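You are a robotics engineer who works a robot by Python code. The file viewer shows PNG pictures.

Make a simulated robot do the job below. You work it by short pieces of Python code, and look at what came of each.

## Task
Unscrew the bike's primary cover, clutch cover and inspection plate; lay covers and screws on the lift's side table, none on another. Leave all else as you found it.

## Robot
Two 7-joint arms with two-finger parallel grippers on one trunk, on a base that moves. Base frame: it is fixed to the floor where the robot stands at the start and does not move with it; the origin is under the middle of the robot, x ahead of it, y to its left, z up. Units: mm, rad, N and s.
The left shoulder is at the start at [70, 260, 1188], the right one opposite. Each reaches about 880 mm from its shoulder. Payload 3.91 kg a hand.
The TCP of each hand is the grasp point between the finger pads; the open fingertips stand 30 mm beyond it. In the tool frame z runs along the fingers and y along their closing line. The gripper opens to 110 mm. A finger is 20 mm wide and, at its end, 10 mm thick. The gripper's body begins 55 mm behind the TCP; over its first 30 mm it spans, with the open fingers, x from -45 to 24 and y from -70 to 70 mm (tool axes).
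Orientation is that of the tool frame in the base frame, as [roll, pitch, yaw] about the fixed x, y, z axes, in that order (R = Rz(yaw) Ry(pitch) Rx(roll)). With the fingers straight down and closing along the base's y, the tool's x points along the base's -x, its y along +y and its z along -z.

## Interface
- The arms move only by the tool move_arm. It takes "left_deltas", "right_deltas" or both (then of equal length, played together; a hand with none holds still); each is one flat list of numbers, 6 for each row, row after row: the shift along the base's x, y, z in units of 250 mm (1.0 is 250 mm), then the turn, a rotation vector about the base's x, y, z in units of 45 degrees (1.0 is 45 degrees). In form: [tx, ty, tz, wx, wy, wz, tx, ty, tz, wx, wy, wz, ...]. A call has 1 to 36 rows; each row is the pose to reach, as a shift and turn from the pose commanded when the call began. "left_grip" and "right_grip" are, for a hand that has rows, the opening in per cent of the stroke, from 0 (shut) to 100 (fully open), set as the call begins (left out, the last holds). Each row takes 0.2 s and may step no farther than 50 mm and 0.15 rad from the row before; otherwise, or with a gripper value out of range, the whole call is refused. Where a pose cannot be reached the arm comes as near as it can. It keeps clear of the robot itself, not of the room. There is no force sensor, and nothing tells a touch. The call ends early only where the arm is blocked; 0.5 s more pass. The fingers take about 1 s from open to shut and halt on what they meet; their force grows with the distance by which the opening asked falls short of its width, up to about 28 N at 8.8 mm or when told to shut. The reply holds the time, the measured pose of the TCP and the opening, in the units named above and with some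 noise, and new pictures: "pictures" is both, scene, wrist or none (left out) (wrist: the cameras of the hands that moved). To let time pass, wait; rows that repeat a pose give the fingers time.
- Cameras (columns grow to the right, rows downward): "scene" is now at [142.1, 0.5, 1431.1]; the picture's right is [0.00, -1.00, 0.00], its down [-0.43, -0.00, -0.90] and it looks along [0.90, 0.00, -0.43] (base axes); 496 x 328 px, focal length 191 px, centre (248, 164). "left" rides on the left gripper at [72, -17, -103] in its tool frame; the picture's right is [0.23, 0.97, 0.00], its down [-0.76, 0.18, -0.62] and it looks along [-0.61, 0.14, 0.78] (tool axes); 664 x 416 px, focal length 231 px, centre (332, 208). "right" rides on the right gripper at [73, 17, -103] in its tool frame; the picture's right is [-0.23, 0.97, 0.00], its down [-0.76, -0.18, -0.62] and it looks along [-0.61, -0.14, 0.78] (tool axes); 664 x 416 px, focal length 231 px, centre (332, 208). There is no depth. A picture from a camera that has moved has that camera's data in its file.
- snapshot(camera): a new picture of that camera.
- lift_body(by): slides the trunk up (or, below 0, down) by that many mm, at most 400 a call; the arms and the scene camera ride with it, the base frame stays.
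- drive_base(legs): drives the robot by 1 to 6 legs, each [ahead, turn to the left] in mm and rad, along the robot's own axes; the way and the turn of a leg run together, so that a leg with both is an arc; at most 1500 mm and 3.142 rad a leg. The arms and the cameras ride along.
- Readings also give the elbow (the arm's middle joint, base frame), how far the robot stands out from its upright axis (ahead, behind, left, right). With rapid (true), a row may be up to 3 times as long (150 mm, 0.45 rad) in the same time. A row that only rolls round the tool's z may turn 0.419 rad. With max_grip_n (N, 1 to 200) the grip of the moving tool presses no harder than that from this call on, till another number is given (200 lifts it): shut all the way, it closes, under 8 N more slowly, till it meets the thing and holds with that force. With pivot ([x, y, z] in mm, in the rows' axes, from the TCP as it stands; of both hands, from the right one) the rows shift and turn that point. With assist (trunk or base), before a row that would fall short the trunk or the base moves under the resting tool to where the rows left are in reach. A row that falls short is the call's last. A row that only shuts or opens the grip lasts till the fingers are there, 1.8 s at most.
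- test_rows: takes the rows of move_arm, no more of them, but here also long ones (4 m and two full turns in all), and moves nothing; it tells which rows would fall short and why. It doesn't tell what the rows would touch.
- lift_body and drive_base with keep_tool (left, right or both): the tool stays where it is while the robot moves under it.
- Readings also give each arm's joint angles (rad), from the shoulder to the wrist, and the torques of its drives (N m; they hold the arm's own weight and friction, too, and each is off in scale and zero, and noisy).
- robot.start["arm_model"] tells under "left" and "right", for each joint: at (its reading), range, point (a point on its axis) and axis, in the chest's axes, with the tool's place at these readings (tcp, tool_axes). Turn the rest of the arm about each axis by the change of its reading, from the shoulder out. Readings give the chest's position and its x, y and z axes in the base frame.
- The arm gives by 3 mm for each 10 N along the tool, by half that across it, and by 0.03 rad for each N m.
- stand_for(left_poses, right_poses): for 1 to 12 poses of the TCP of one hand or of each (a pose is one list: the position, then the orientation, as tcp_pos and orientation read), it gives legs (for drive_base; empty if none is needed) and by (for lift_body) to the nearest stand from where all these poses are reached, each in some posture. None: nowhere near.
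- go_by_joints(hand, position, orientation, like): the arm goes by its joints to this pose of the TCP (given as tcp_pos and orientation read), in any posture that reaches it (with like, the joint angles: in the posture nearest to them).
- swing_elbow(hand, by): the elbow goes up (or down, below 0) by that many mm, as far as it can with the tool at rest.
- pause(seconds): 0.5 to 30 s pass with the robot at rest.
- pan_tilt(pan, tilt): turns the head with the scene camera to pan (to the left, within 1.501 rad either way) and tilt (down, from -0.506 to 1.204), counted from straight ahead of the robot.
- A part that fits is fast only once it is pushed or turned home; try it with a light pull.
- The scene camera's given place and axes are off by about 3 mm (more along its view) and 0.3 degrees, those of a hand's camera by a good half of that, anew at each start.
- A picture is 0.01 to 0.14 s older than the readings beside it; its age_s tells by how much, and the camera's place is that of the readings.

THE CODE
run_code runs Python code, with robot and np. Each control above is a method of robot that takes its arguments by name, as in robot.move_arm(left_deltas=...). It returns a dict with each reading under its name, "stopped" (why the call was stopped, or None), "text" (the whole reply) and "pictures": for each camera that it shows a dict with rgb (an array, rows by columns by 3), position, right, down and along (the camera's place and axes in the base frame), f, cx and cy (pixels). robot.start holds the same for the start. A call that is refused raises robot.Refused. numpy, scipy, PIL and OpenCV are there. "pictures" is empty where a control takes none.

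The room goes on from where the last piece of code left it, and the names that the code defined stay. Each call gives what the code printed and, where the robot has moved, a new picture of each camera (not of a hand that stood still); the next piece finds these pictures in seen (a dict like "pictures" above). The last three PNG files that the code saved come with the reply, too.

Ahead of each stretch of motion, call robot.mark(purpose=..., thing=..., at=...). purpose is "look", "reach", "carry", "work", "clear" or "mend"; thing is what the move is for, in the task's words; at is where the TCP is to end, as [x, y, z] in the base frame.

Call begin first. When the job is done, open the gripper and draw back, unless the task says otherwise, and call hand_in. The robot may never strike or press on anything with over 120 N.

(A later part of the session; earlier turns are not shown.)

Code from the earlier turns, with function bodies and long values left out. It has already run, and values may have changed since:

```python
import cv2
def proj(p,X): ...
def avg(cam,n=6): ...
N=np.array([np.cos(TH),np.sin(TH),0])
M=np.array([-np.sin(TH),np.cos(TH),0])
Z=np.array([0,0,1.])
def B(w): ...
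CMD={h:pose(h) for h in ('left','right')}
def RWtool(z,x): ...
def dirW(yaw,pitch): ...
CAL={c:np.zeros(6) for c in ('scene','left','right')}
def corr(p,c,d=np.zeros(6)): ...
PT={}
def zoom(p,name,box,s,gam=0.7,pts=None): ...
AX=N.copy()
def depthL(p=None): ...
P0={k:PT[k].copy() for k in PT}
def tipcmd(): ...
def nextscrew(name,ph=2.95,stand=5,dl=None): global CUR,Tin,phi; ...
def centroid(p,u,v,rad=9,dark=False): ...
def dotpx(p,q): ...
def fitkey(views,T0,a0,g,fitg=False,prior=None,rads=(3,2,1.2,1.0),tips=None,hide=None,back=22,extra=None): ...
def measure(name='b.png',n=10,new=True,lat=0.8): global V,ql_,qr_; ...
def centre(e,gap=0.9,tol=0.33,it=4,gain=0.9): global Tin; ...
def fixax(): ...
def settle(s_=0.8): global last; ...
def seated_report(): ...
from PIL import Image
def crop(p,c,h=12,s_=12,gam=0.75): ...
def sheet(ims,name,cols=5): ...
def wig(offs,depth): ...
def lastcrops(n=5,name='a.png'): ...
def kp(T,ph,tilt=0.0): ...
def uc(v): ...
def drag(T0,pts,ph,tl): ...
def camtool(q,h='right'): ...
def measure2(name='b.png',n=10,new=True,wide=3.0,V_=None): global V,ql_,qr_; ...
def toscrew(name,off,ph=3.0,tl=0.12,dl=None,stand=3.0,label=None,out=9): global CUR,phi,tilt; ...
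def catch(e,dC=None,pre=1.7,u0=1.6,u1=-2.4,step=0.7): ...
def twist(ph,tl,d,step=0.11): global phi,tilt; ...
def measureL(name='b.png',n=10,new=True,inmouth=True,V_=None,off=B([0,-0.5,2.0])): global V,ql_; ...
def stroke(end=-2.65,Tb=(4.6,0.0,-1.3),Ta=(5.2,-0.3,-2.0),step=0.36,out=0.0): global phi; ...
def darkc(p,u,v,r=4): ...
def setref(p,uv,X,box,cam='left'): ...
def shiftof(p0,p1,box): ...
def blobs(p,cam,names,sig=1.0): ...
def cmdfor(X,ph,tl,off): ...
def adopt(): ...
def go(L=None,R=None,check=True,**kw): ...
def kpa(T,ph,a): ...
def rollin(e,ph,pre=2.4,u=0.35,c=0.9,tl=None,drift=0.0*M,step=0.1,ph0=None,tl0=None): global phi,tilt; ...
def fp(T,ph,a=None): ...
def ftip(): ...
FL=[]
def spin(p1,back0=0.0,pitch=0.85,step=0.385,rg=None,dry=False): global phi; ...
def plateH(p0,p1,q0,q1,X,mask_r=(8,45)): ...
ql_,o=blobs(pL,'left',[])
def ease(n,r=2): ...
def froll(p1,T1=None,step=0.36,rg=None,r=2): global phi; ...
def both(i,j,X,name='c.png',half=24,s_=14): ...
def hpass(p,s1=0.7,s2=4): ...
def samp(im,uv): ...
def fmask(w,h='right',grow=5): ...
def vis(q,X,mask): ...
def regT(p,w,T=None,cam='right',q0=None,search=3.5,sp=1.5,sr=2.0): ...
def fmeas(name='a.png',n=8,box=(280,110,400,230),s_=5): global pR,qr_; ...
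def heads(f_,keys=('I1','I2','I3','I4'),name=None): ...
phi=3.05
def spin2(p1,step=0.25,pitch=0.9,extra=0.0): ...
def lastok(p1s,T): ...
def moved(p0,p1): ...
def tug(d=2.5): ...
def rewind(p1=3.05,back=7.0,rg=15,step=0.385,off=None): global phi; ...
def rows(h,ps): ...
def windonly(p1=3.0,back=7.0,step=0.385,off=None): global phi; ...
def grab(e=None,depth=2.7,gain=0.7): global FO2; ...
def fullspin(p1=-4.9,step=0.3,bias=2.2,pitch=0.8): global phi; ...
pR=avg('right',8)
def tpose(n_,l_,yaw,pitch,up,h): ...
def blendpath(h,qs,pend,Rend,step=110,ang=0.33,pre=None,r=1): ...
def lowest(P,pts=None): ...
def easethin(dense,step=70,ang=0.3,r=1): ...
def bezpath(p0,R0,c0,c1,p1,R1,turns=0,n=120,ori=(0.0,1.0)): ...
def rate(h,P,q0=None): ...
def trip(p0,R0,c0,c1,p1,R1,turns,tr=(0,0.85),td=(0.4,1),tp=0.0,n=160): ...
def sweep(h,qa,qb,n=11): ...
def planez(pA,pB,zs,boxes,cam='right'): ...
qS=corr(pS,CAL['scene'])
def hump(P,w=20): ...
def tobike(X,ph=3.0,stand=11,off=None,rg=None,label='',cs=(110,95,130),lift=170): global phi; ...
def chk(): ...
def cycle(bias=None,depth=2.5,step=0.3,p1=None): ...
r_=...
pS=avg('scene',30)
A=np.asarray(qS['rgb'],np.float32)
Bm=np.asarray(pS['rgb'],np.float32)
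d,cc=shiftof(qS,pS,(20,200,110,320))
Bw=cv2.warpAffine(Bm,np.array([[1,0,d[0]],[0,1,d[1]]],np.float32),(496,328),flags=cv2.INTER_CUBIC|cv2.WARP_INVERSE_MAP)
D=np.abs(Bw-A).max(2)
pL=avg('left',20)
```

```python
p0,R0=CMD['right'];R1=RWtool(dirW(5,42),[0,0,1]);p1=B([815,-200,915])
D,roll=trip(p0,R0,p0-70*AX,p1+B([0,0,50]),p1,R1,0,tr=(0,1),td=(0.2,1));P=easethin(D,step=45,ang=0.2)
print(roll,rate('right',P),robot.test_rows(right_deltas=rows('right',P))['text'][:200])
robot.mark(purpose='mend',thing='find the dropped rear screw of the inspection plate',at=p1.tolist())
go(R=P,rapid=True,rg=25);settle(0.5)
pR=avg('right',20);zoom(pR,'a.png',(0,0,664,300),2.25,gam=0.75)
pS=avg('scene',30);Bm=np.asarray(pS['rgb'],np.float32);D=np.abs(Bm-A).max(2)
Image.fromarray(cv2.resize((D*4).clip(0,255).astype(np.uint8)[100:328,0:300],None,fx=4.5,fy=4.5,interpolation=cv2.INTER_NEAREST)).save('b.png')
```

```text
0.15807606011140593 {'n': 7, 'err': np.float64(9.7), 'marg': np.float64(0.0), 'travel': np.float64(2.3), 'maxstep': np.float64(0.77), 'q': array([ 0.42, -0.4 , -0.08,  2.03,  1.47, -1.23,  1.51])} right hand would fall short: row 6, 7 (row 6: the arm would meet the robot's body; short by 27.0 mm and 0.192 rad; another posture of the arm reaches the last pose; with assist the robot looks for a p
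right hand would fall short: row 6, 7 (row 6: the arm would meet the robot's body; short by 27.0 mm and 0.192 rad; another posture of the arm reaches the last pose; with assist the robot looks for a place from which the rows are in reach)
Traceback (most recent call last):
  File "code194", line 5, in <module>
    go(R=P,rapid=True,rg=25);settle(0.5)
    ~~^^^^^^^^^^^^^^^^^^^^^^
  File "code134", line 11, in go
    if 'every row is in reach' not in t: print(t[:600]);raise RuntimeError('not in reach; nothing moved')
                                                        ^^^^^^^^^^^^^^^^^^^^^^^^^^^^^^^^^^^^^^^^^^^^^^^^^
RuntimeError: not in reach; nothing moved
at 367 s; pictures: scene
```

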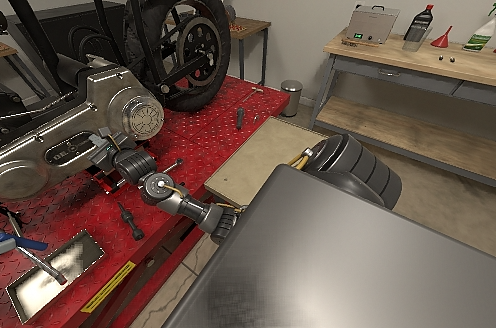

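```python
for yaw,pitch,pos,xup,turns in [(5,28,(835,-200,900),[0,0,1],0),(10,25,(820,-200,880),[0,0,1],0),(20,35,(850,-190,880),[0,0,1],0),(20,45,(850,-200,880),[0,1,0.3],0),(20,50,(850,-200,880),[0,0,1],-1),(30,45,(850,-200,880),[0,0,1],-1),(10,35,(850,-200,880),[0,1,0.6],0)]:
    R1=RWtool(dirW(yaw,pitch),xup);p1=B(pos)
    D,roll=trip(p0,R0,p0-60*AX,p1+B([0,0,50]),p1,R1,turns,tr=(0,0.9),td=(0.3,1));P=easethin(D,step=45,ang=0.33)
    print(yaw,pitch,round(roll,1),rate('right',P),robot.test_rows(right_deltas=rows('right',P))['text'][:100])
```

```text
5 28 0.2 {'n': 5, 'err': np.float64(0.0), 'marg': np.float64(0.19), 'travel': np.float64(0.9), 'maxstep': np.float64(0.26), 'q': array([ 0.19, -0.11, -0.19,  2.04,  0.35, -1.14,  2.82])} every row is in reach
10 25 0.2 {'n': 6, 'err': np.float64(0.0), 'marg': np.float64(0.0), 'travel': np.float64(1.2), 'maxstep': np.float64(0.35), 'q': array([ 0.1 , -0.24,  0.1 ,  2.05, -0.22, -1.03,  3.  ])} right hand would fall short: row 6 (row 6: the arm would meet the robot's body; short by 13.0 mm and
20 35 0.1 {'n': 5, 'err': np.float64(1.1), 'marg': np.float64(0.0), 'travel': np.float64(1.8), 'maxstep': np.float64(0.72), 'q': array([ 0.34, -0.4 ,  0.44,  1.91, -0.67, -1.3 ,  3.  ])} right hand would fall short: row 4, 5 (row 4: the arm would meet the robot's body; short by 25.0 mm 
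20 45 -1.1 {'n': 6, 'err': np.float64(0.0), 'marg': np.float64(0.03), 'travel': np.float64(2.5), 'maxstep': np.float64(0.61), 'q': array([ 0.41, -0.38,  0.41,  1.89, -0.54, -1.53,  1.8 ])} right hand would fall short: row 5, 6 (row 5: the arm would meet the robot's body; short by 10.0 mm 
20 50 -6.3 {'n': 21, 'err': np.float64(0.0), 'marg': np.float64(0.32), 'travel': np.float64(6.2), 'maxstep': np.float64(0.5), 'q': array([ 1.07,  0.64, -1.13,  1.82, -1.11, -0.77, -1.16])} every row is in reach
30 45 -6.3 {'n': 21, 'err': np.float64(0.0), 'marg': np.float64(0.33), 'travel': np.float64(5.8), 'maxstep': np.float64(0.33), 'q': array([ 1.18,  0.76, -1.41,  1.85, -0.73, -0.6 , -1.39])} every row is in reach
10 35 -0.9 {'n': 6, 'err': np.float64(0.0), 'marg': np.float64(0.3), 'travel': np.float64(1.6), 'maxstep': np.float64(0.4), 'q': array([ 0.26, -0.03, -0.08,  1.95, -0.2 , -1.25,  2.24])} every row is in reach
at 367 s; pictures: scene
```

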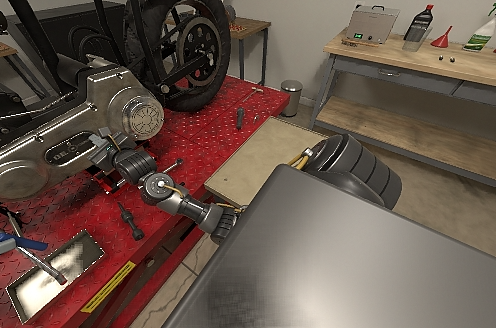

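```python
R1=RWtool(dirW(5,28),[0,0,1]);p1=B([825,-200,895])
D,roll=trip(p0,R0,p0-60*AX,p1+B([0,0,50]),p1,R1,0,tr=(0,0.9),td=(0.3,1));P=easethin(D,step=40,ang=0.2)
robot.mark(purpose='mend',thing='find the dropped rear screw of the inspection plate',at=p1.tolist())
go(R=P,rapid=True,rg=25);settle(0.5)
pR=avg('right',20);zoom(pR,'a.png',(0,0,664,330),2.25,gam=0.75)
pS=avg('scene',30);Bm=np.asarray(pS['rgb'],np.float32);D=np.abs(Bm-A).max(2)
Image.fromarray(cv2.resize((D*4).clip(0,255).astype(np.uint8)[100:328,0:300],None,fx=4.5,fy=4.5,interpolation=cv2.INTER_NEAREST)).save('b.png')
```

```text
t=368.6 stopped=None
 left W=[ 796.4   84.1 1029.9] err=[-0.5  0.8 -0.3] rot=[-0.001  0.002 -0.001] grip=15.6 q=[ 1.46  0.73 -1.39  1.76 -0.79  0.34  1.34]
 right W=[ 826.4 -198.4  895.8] err=[1.4 1.6 0.8] rot=[-0.014 -0.001  0.006] grip=27.8 q=[ 0.16 -0.12 -0.2   2.06  0.38 -1.12  2.77]
at 369 s; pictures: scene, right, a.png, b.png
```

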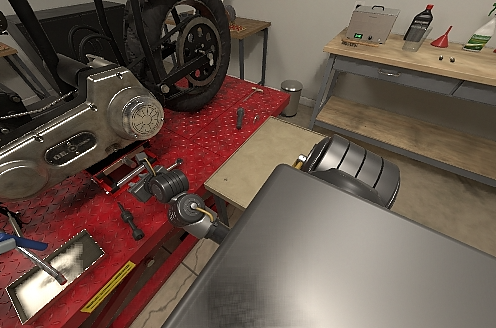

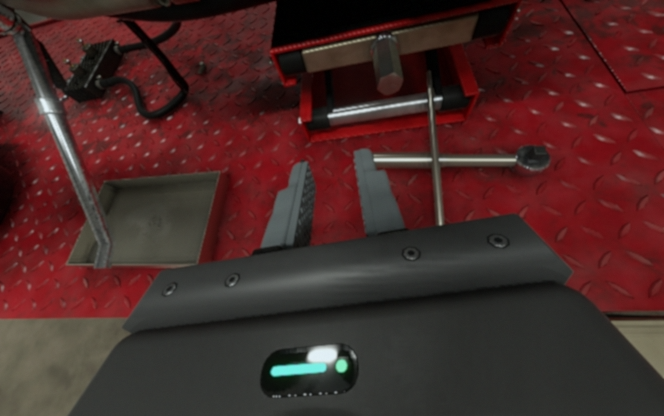

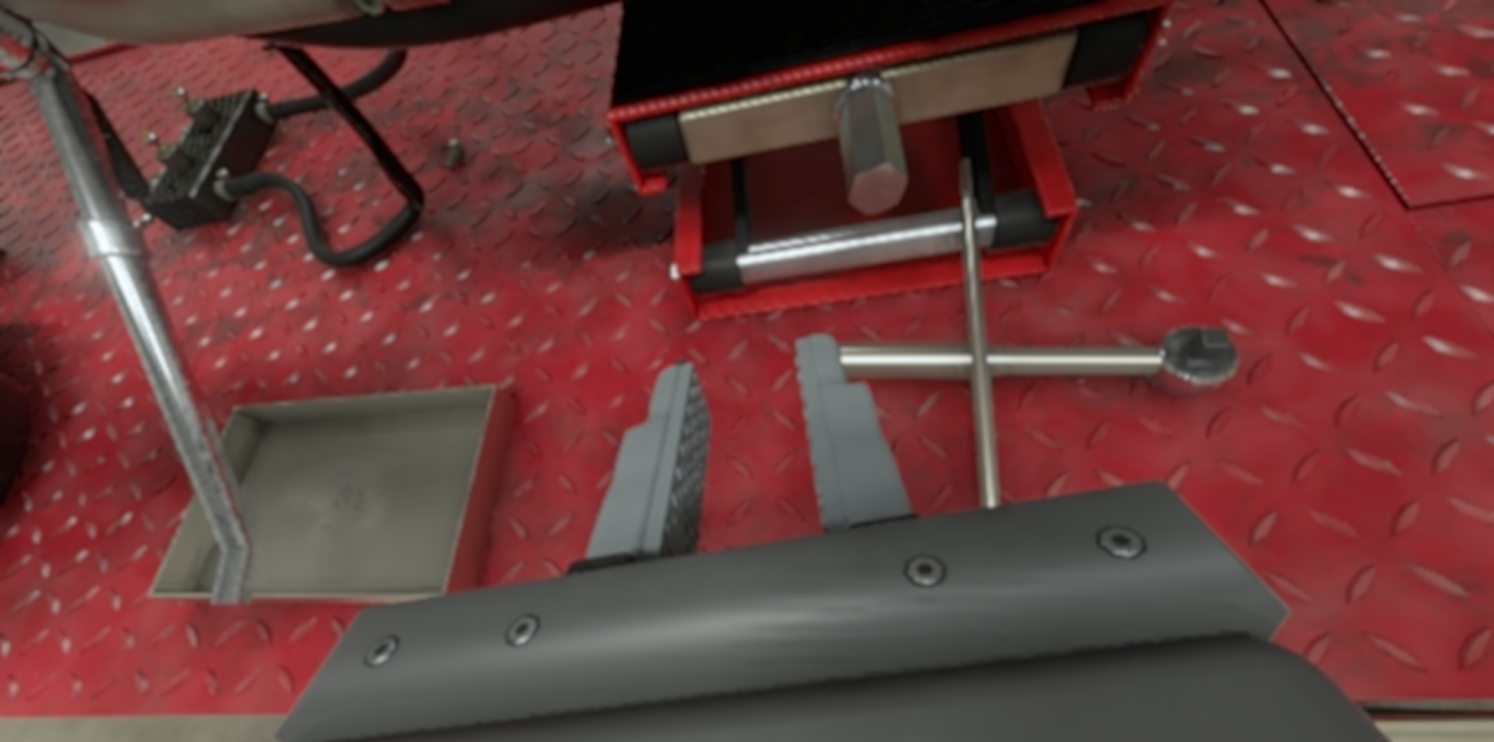

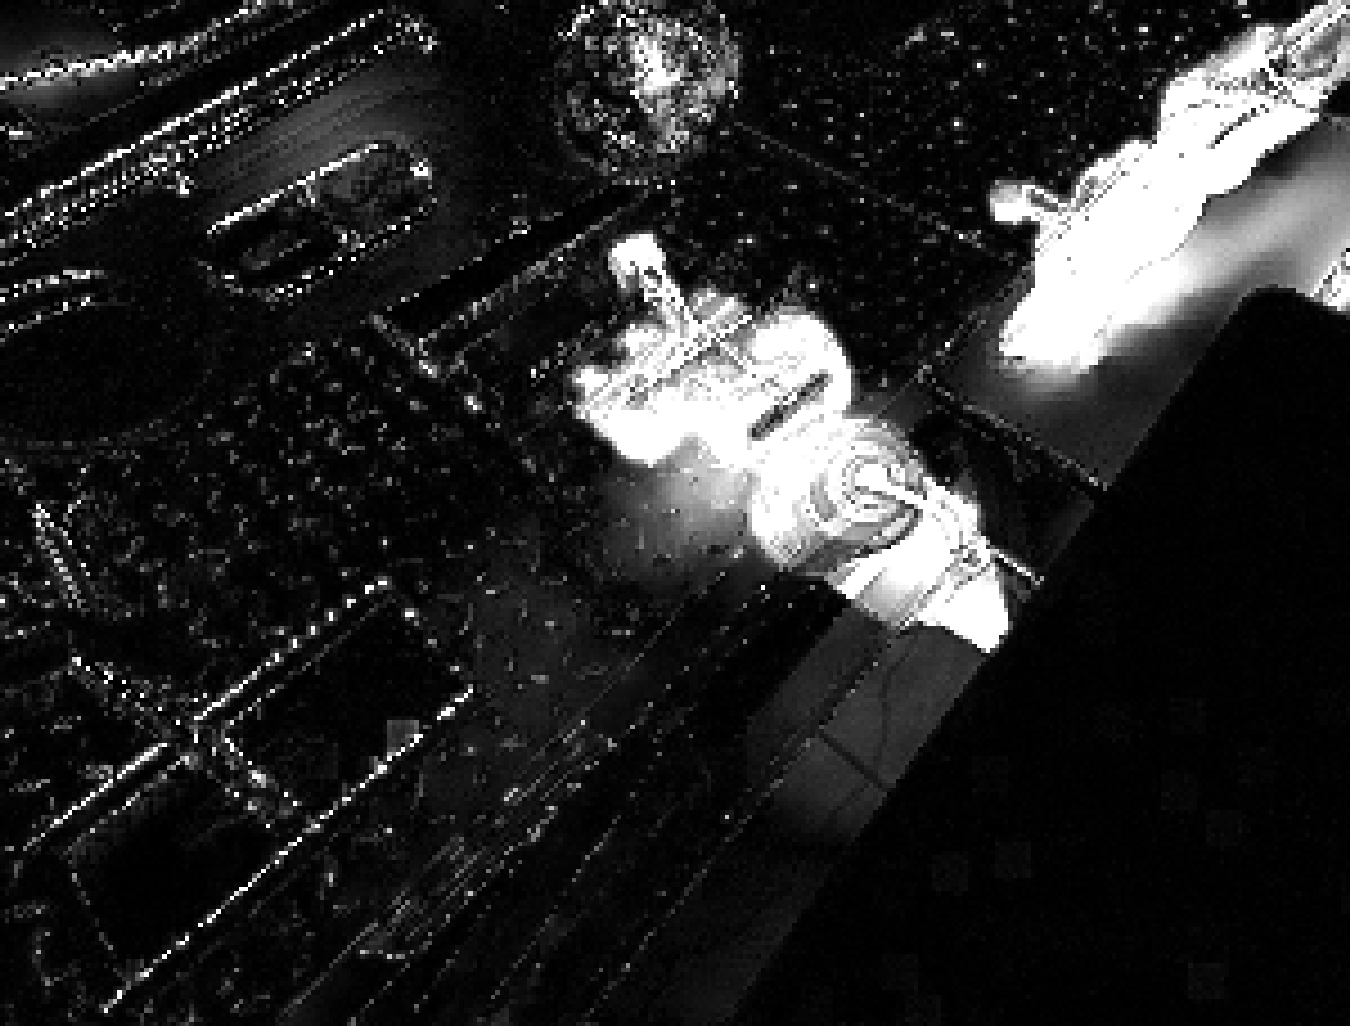

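```python
def ortho(p,cam,n=(740,1120),l=(40,-460),z=721,s_=2.4,gam=0.75,q=None):
    q=q or corr(p,CAL[cam]);nn,ll=np.meshgrid(np.arange(n[1],n[0],-1/s_),np.arange(l[0],l[1],-1/s_),indexing='ij')
    X=nn[...,None]*N+ll[...,None]*M+z*Z;uv=proj(q,X)-0.5;bad=((X-q['position'])@q['along'])<10
    t=cv2.remap(np.asarray(p['rgb'],np.float32),uv[...,0].astype(np.float32),uv[...,1].astype(np.float32),cv2.INTER_LANCZOS4);t[bad]=0
    return (255*(np.clip(t,0,255)/255)**gam).astype(np.uint8)
pL=avg('left',20)
Image.fromarray(ortho(pL,'left')).save('a.png');Image.fromarray(ortho(pR,'right')).save('b.png')
zoom(pR,'c.png',(270,40,500,150),6.5,gam=0.5)
```

```text
at 369 s; pictures: a.png, b.png, c.png
```

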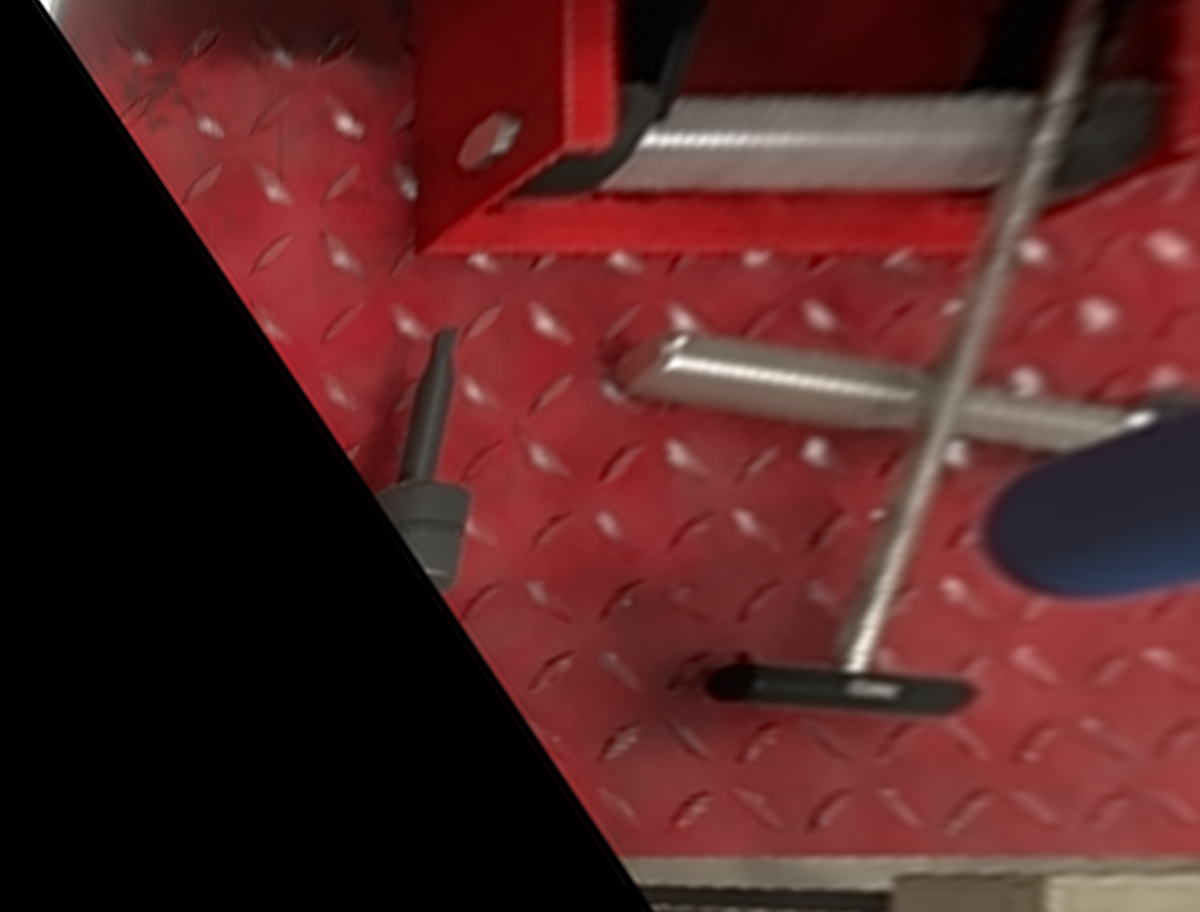

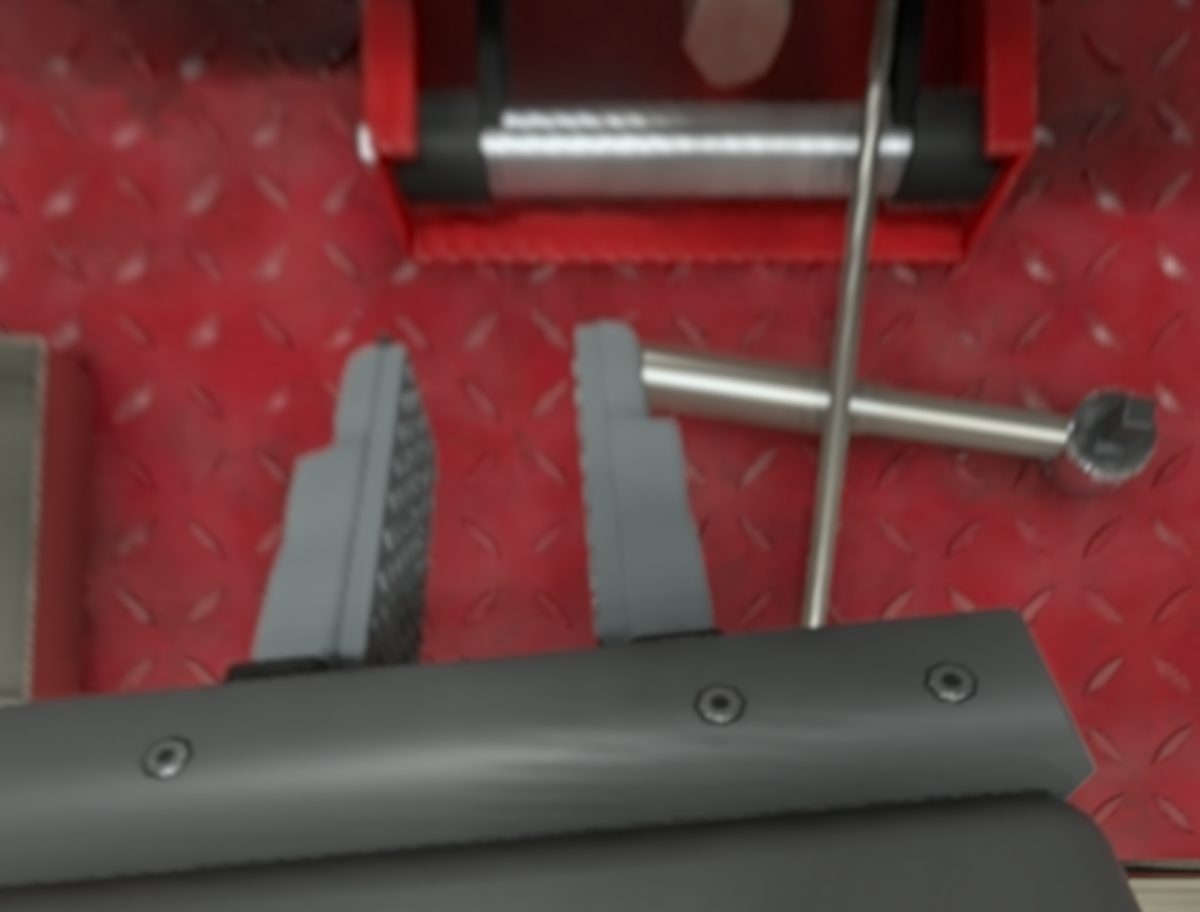

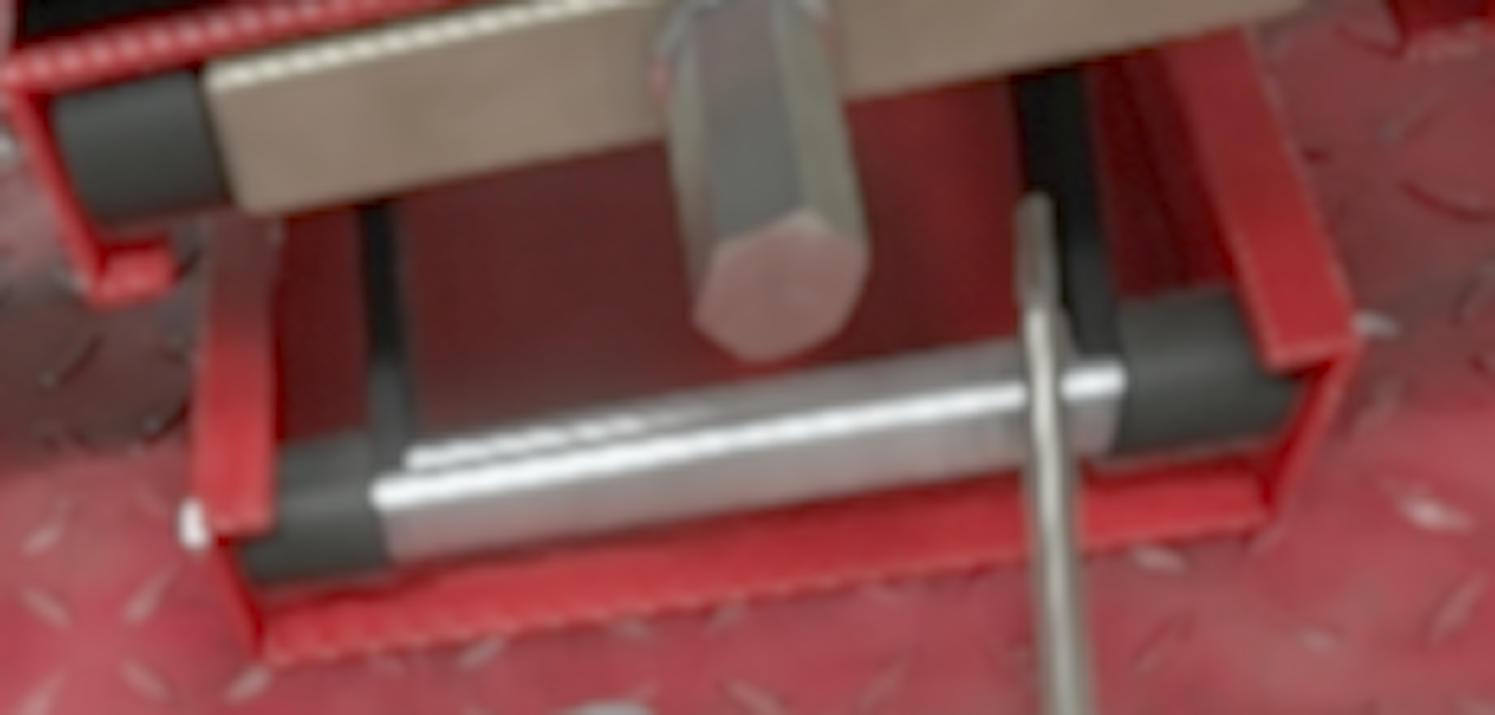

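```python
zoom(pL,'a.png',(0,0,664,260),2.25,gam=0.65)
zoom(pS,'b.png',(0,150,260,328),5.7,gam=0.75)
zoom(qS,'c.png',(0,150,260,328),5.7,gam=0.75)
```

```text
at 369 s; pictures: a.png, b.png, c.png
```

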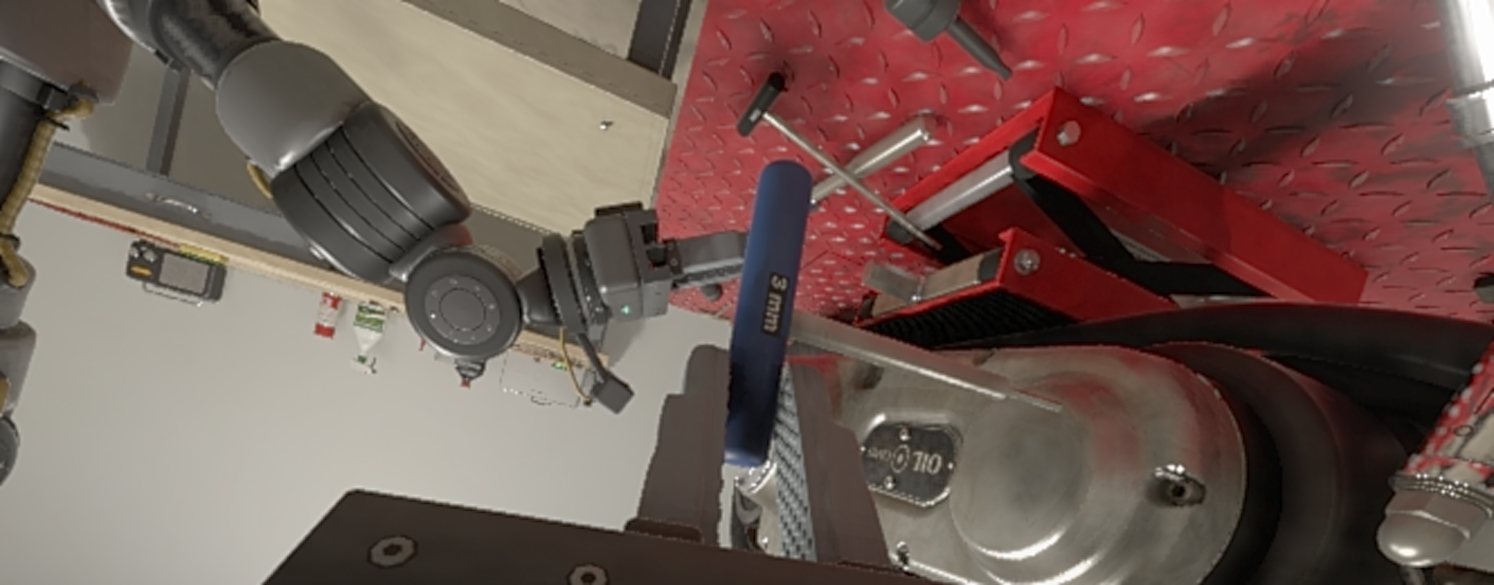

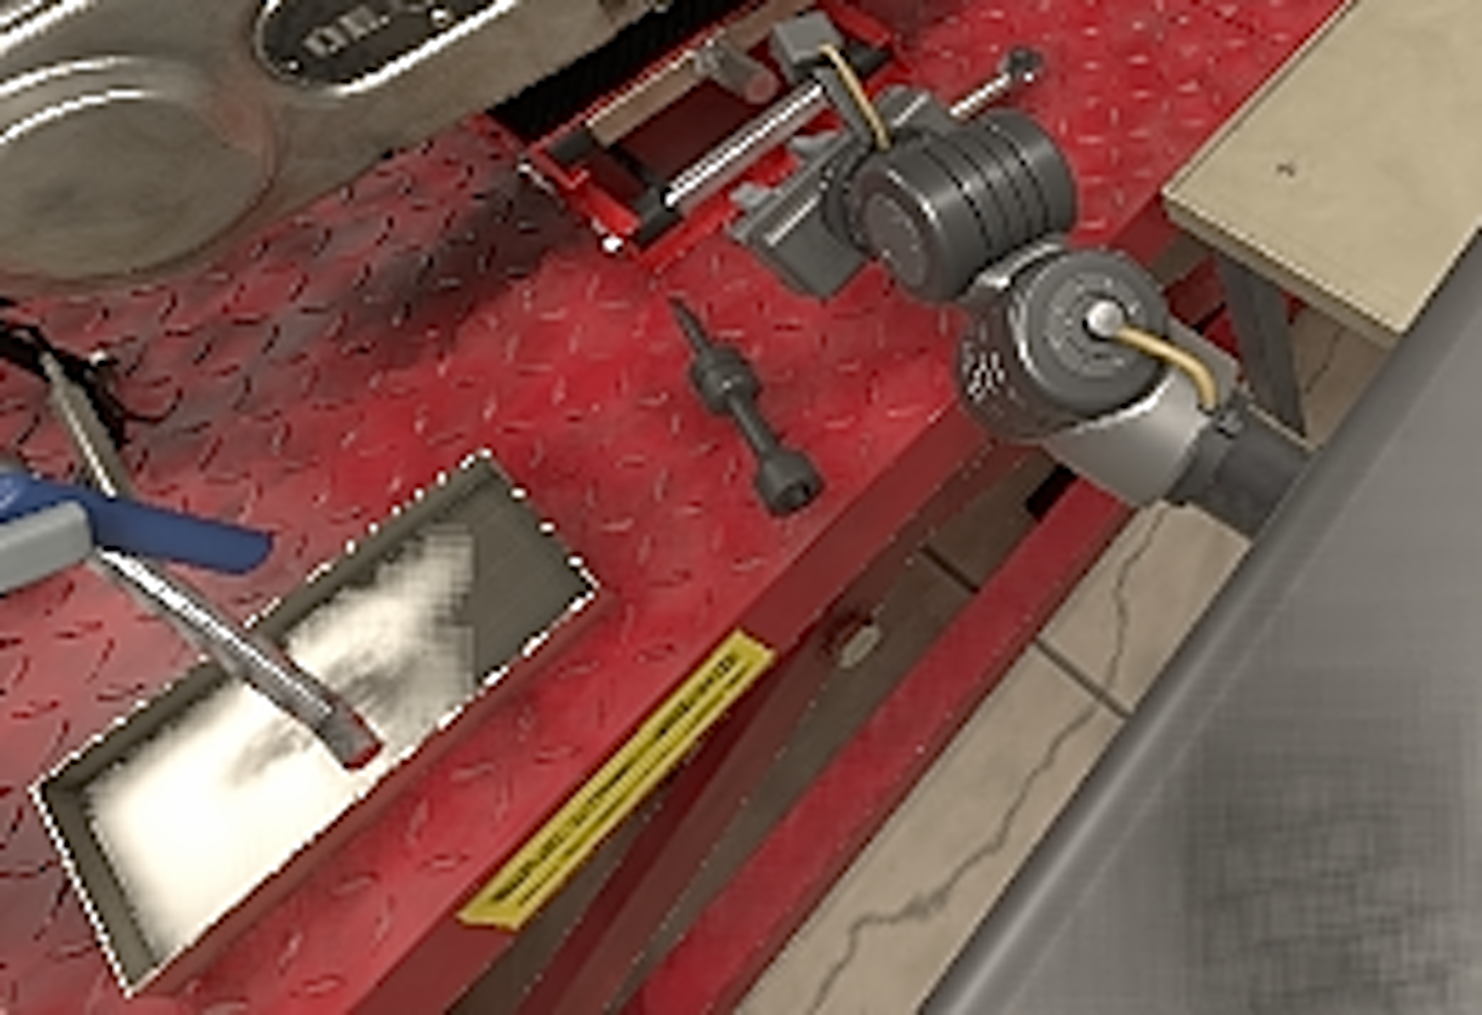

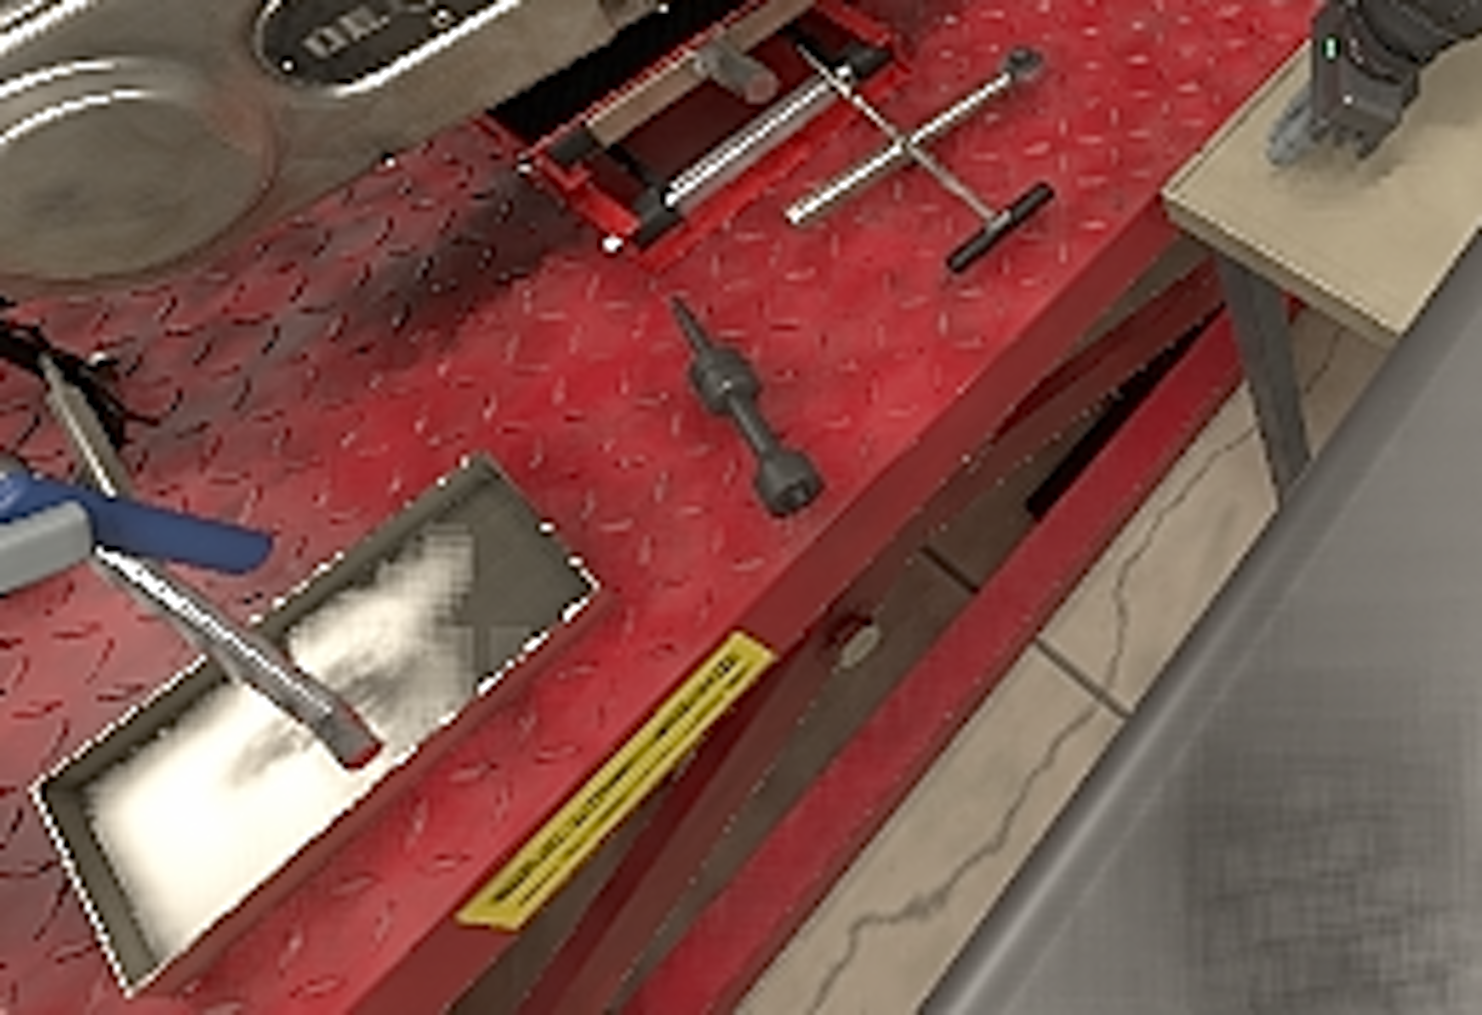

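```python
def redness(im):
    im=im.astype(np.float32)+3;return (im[...,0]-0.5*(im[...,1]+im[...,2]))/im.sum(2)
o0=ortho(ql_,'left',q=ql_,n=(750,1060),l=(-100,-480),s_=2);o1=ortho(pL,'left',n=(750,1060),l=(-100,-480),s_=2)
Image.fromarray(np.hstack([o0,o1])).save('a.png')
r=redness(np.asarray(pR['rgb']));Image.fromarray(cv2.resize((r*600).clip(0,255).astype(np.uint8)[:330],None,fx=2.25,fy=2.25,interpolation=cv2.INTER_CUBIC)).save('b.png')
r=redness(np.asarray(pL['rgb']));Image.fromarray(cv2.resize((r*600).clip(0,255).astype(np.uint8)[:150,280:],None,fx=3.9,fy=3.9,interpolation=cv2.INTER_CUBIC)).save('c.png')
```

```text
at 369 s; pictures: a.png, b.png, c.png
```

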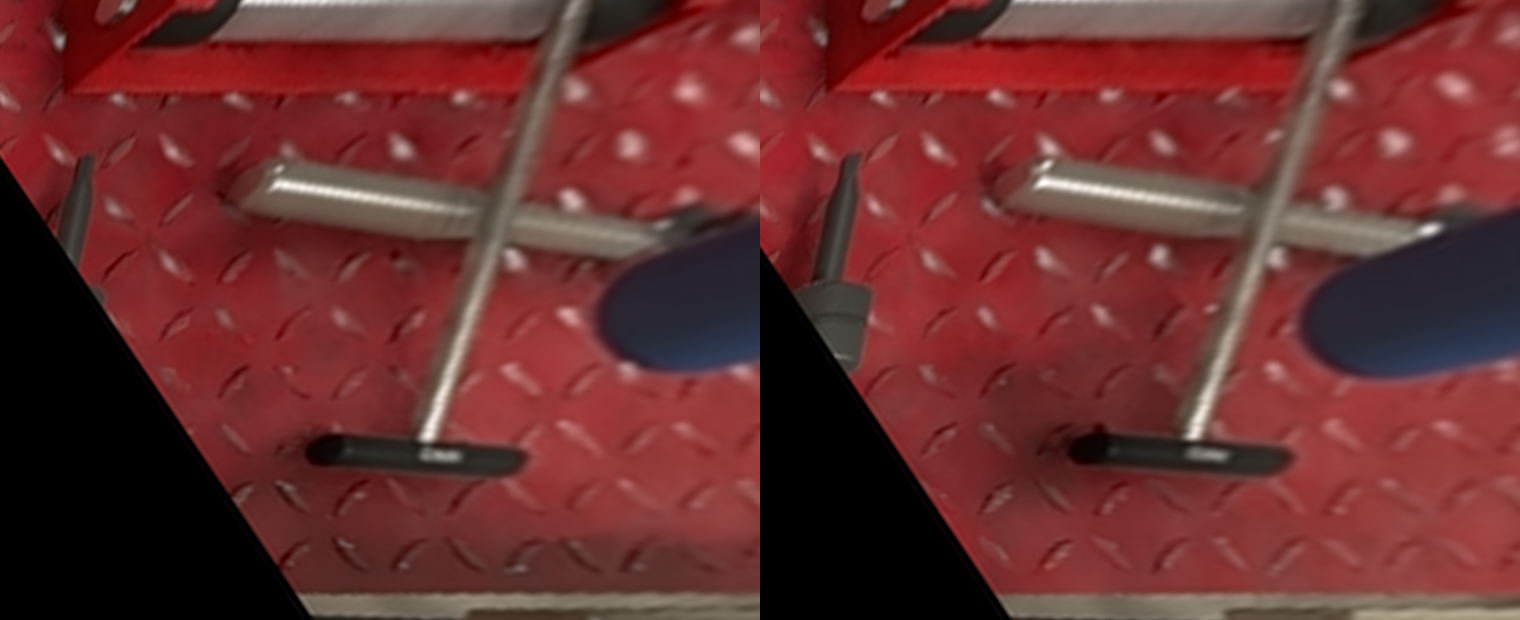

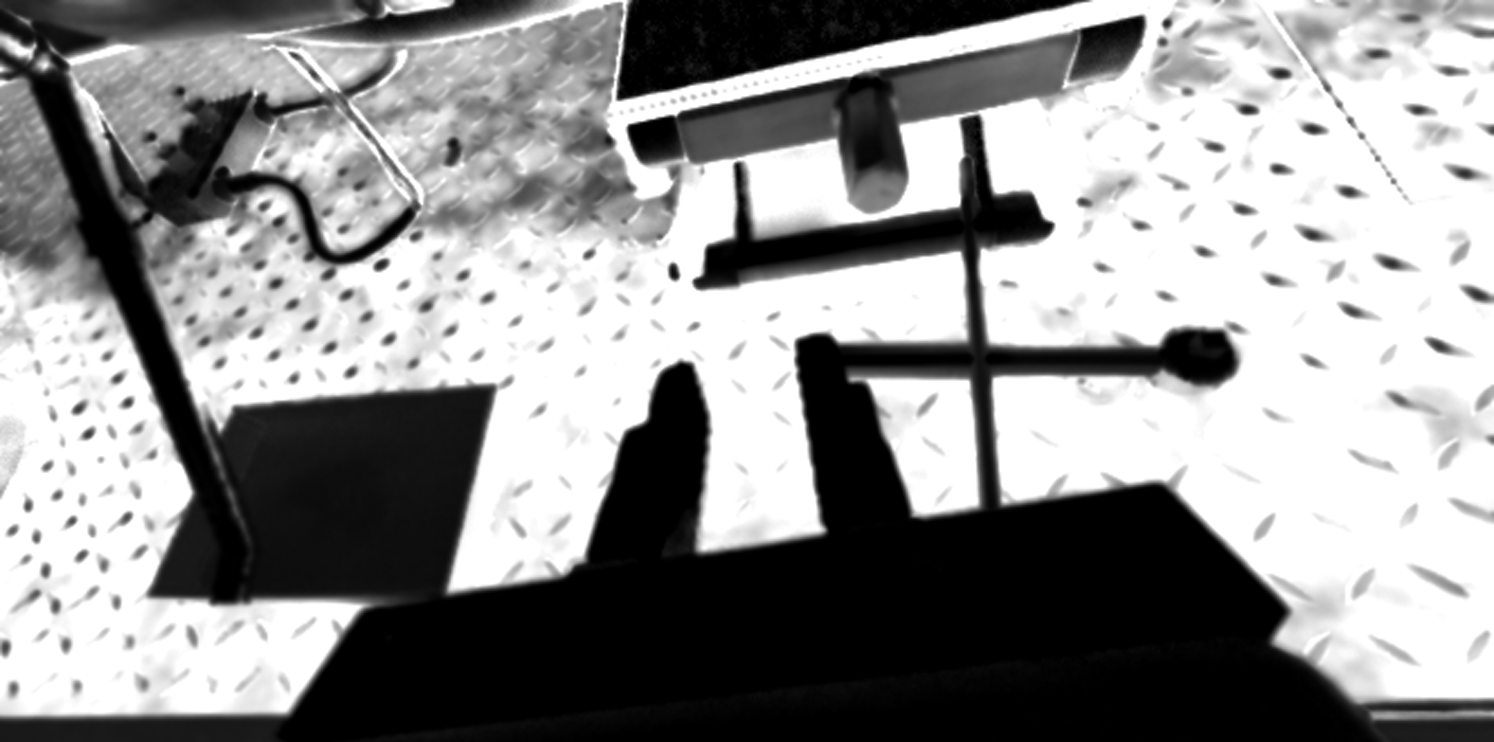

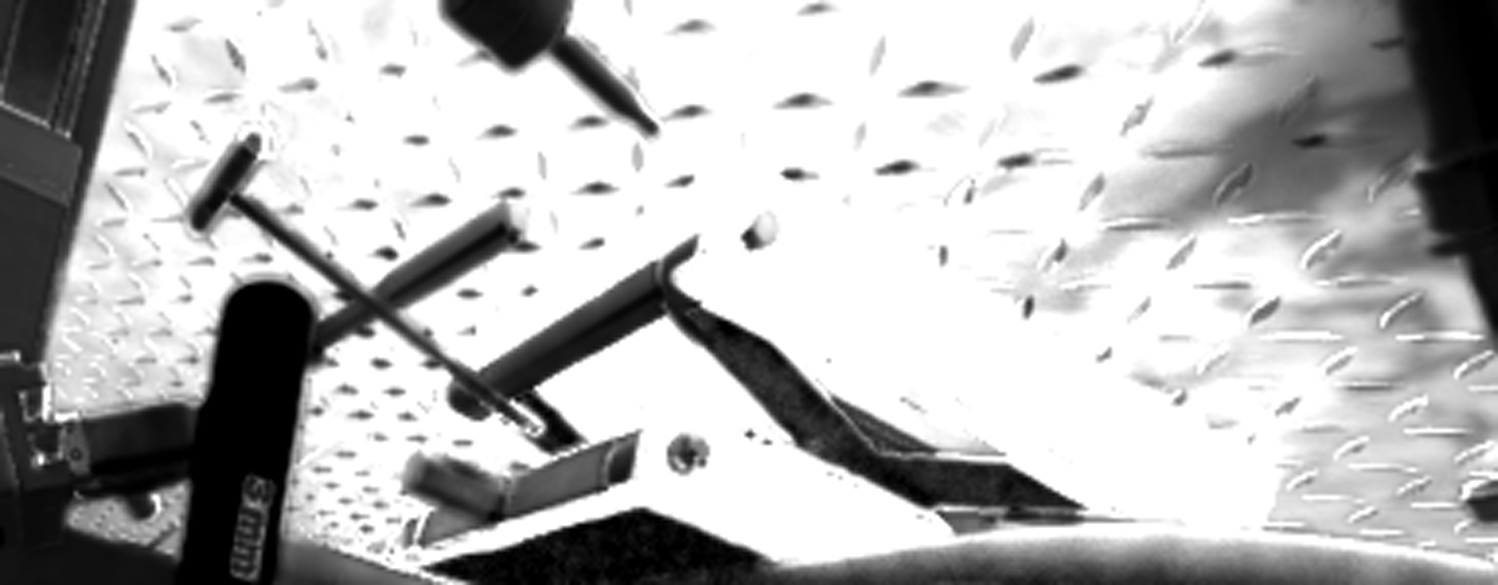

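```python
a_=crop(pL,(392,168),h=32,s_=11,gam=0.55);b_=crop(ql_,proj(ql_,PT['P1'])+[6,2],h=32,s_=11,gam=0.55);Image.fromarray(np.hstack([a_,b_])).save('a.png')
zoom(pL,'b.png',(230,75,345,190),9,gam=0.6)
a_=crop(pS,(112,152),h=36,s_=10,gam=0.6);b_=crop(qS,(112,152),h=36,s_=10,gam=0.6);Image.fromarray(np.hstack([a_,b_])).save('c.png')
```

```text
at 369 s; pictures: a.png, b.png, c.png
```

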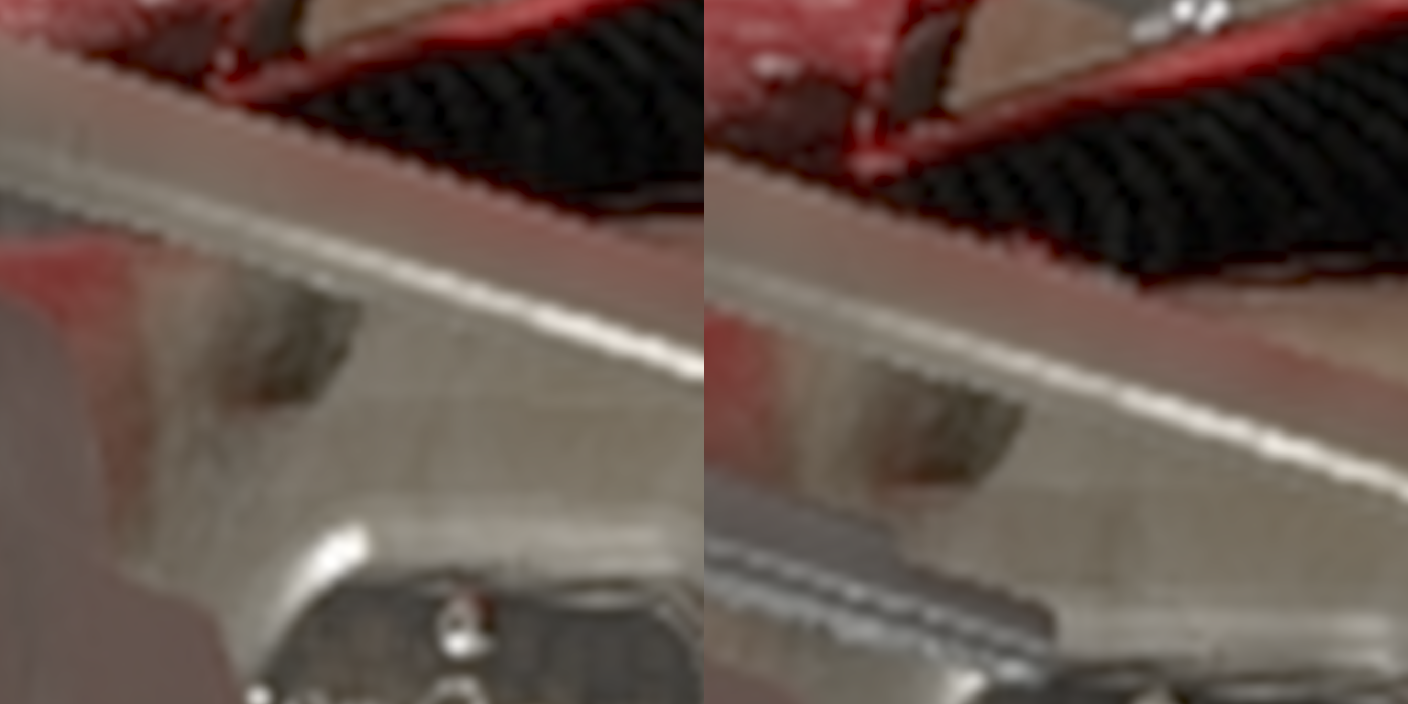

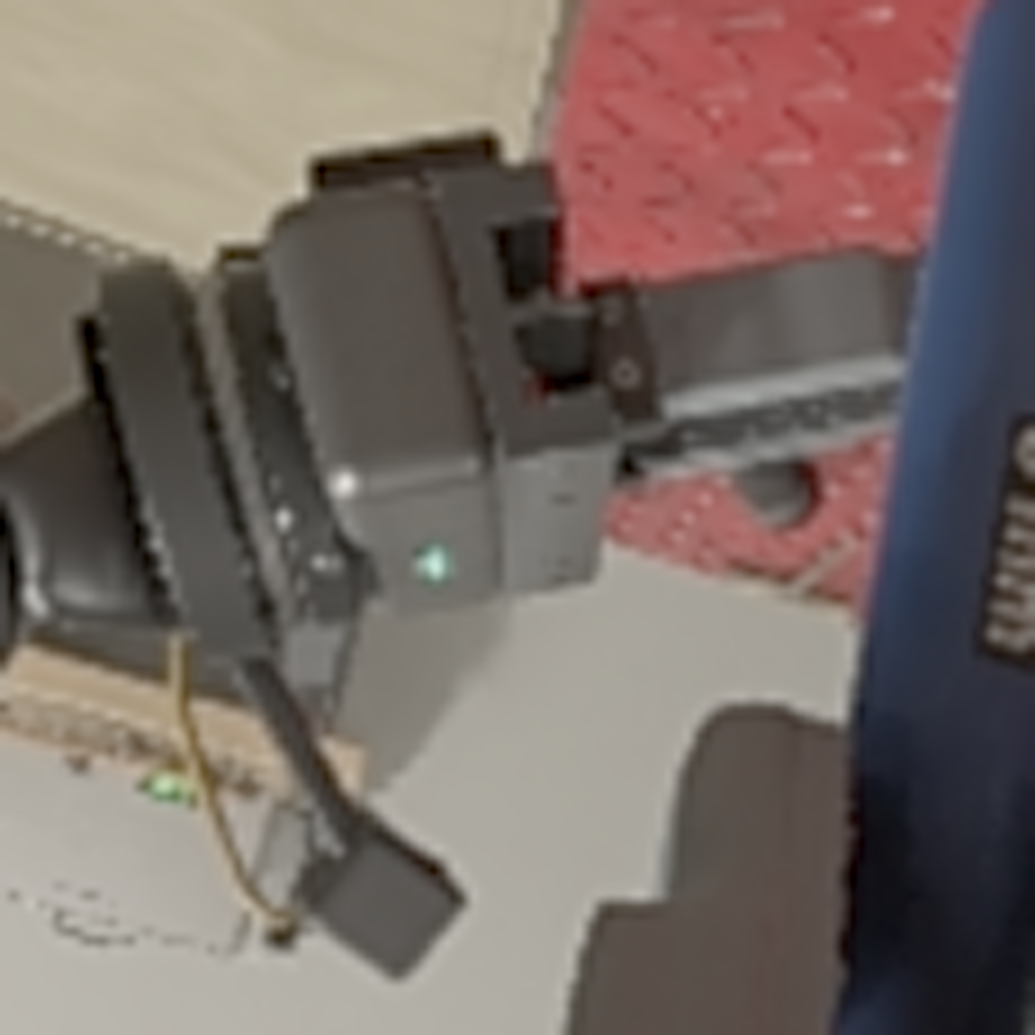

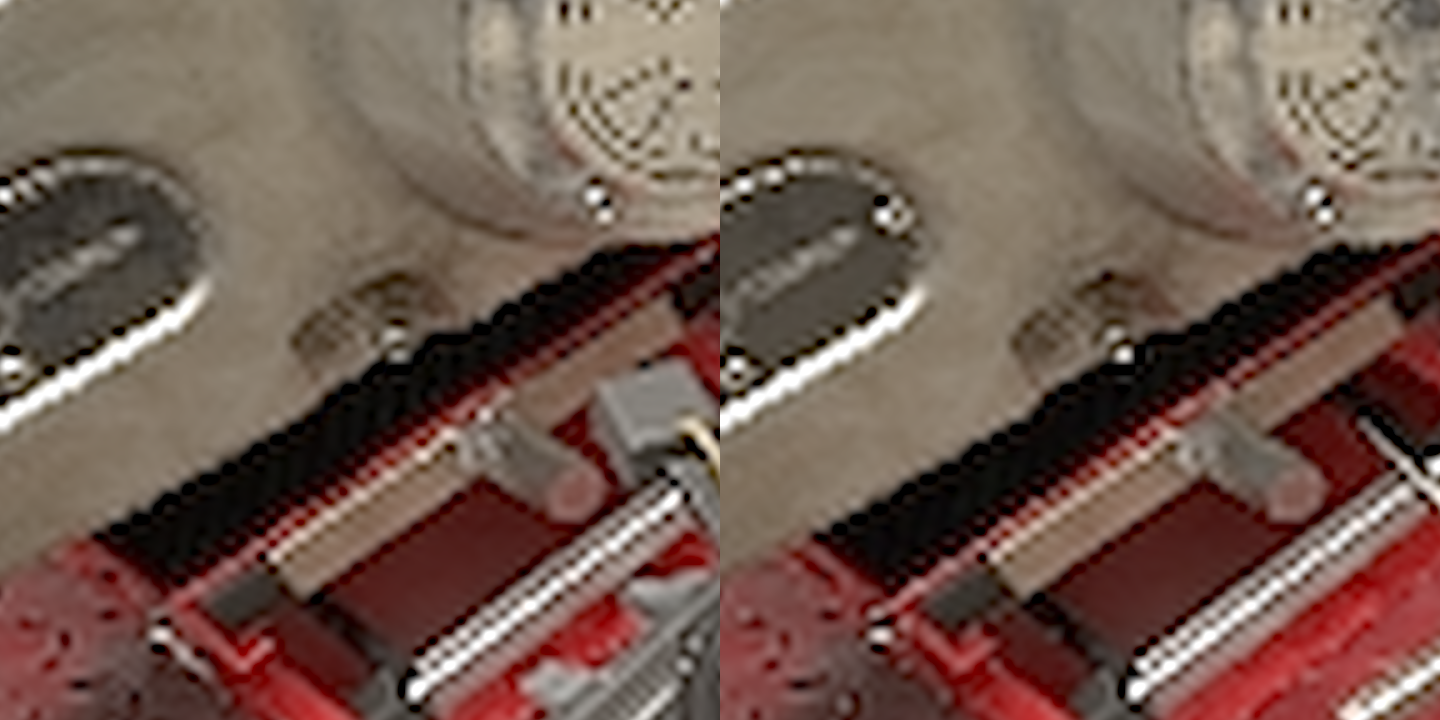

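```python
def align(A,Bm,mask):
    a=cv2.GaussianBlur(A.mean(2),(0,0),0.6);b=cv2.GaussianBlur(Bm.mean(2),(0,0),0.6);Wm=np.eye(3,dtype=np.float32)
    cc,Wm=cv2.findTransformECC(a,b,Wm,cv2.MOTION_HOMOGRAPHY,(3,60,1e-6),mask,1)
    return cv2.warpPerspective(Bm,Wm,A.shape[1::-1],flags=cv2.INTER_LANCZOS4|cv2.WARP_INVERSE_MAP),cc
Bm=np.asarray(pS['rgb'],np.float32);D=np.abs(Bm-A).max(2);mask=(cv2.blur(D,(9,9))<12).astype(np.uint8);mask[170:,240:]=0
Bw,cc=align(A,Bm,mask);print(cc)
Dd=(Bw-A);Dd=Dd-cv2.medianBlur(np.clip(Dd+128,0,255).astype(np.uint8),7).astype(np.float32)+128
Image.fromarray(cv2.resize((128+4*Dd).clip(0,255).astype(np.uint8),None,fx=3,fy=3,interpolation=cv2.INTER_NEAREST)).save('a.png')
```

```text
0.9977182670526104
at 369 s; pictures: a.png
```

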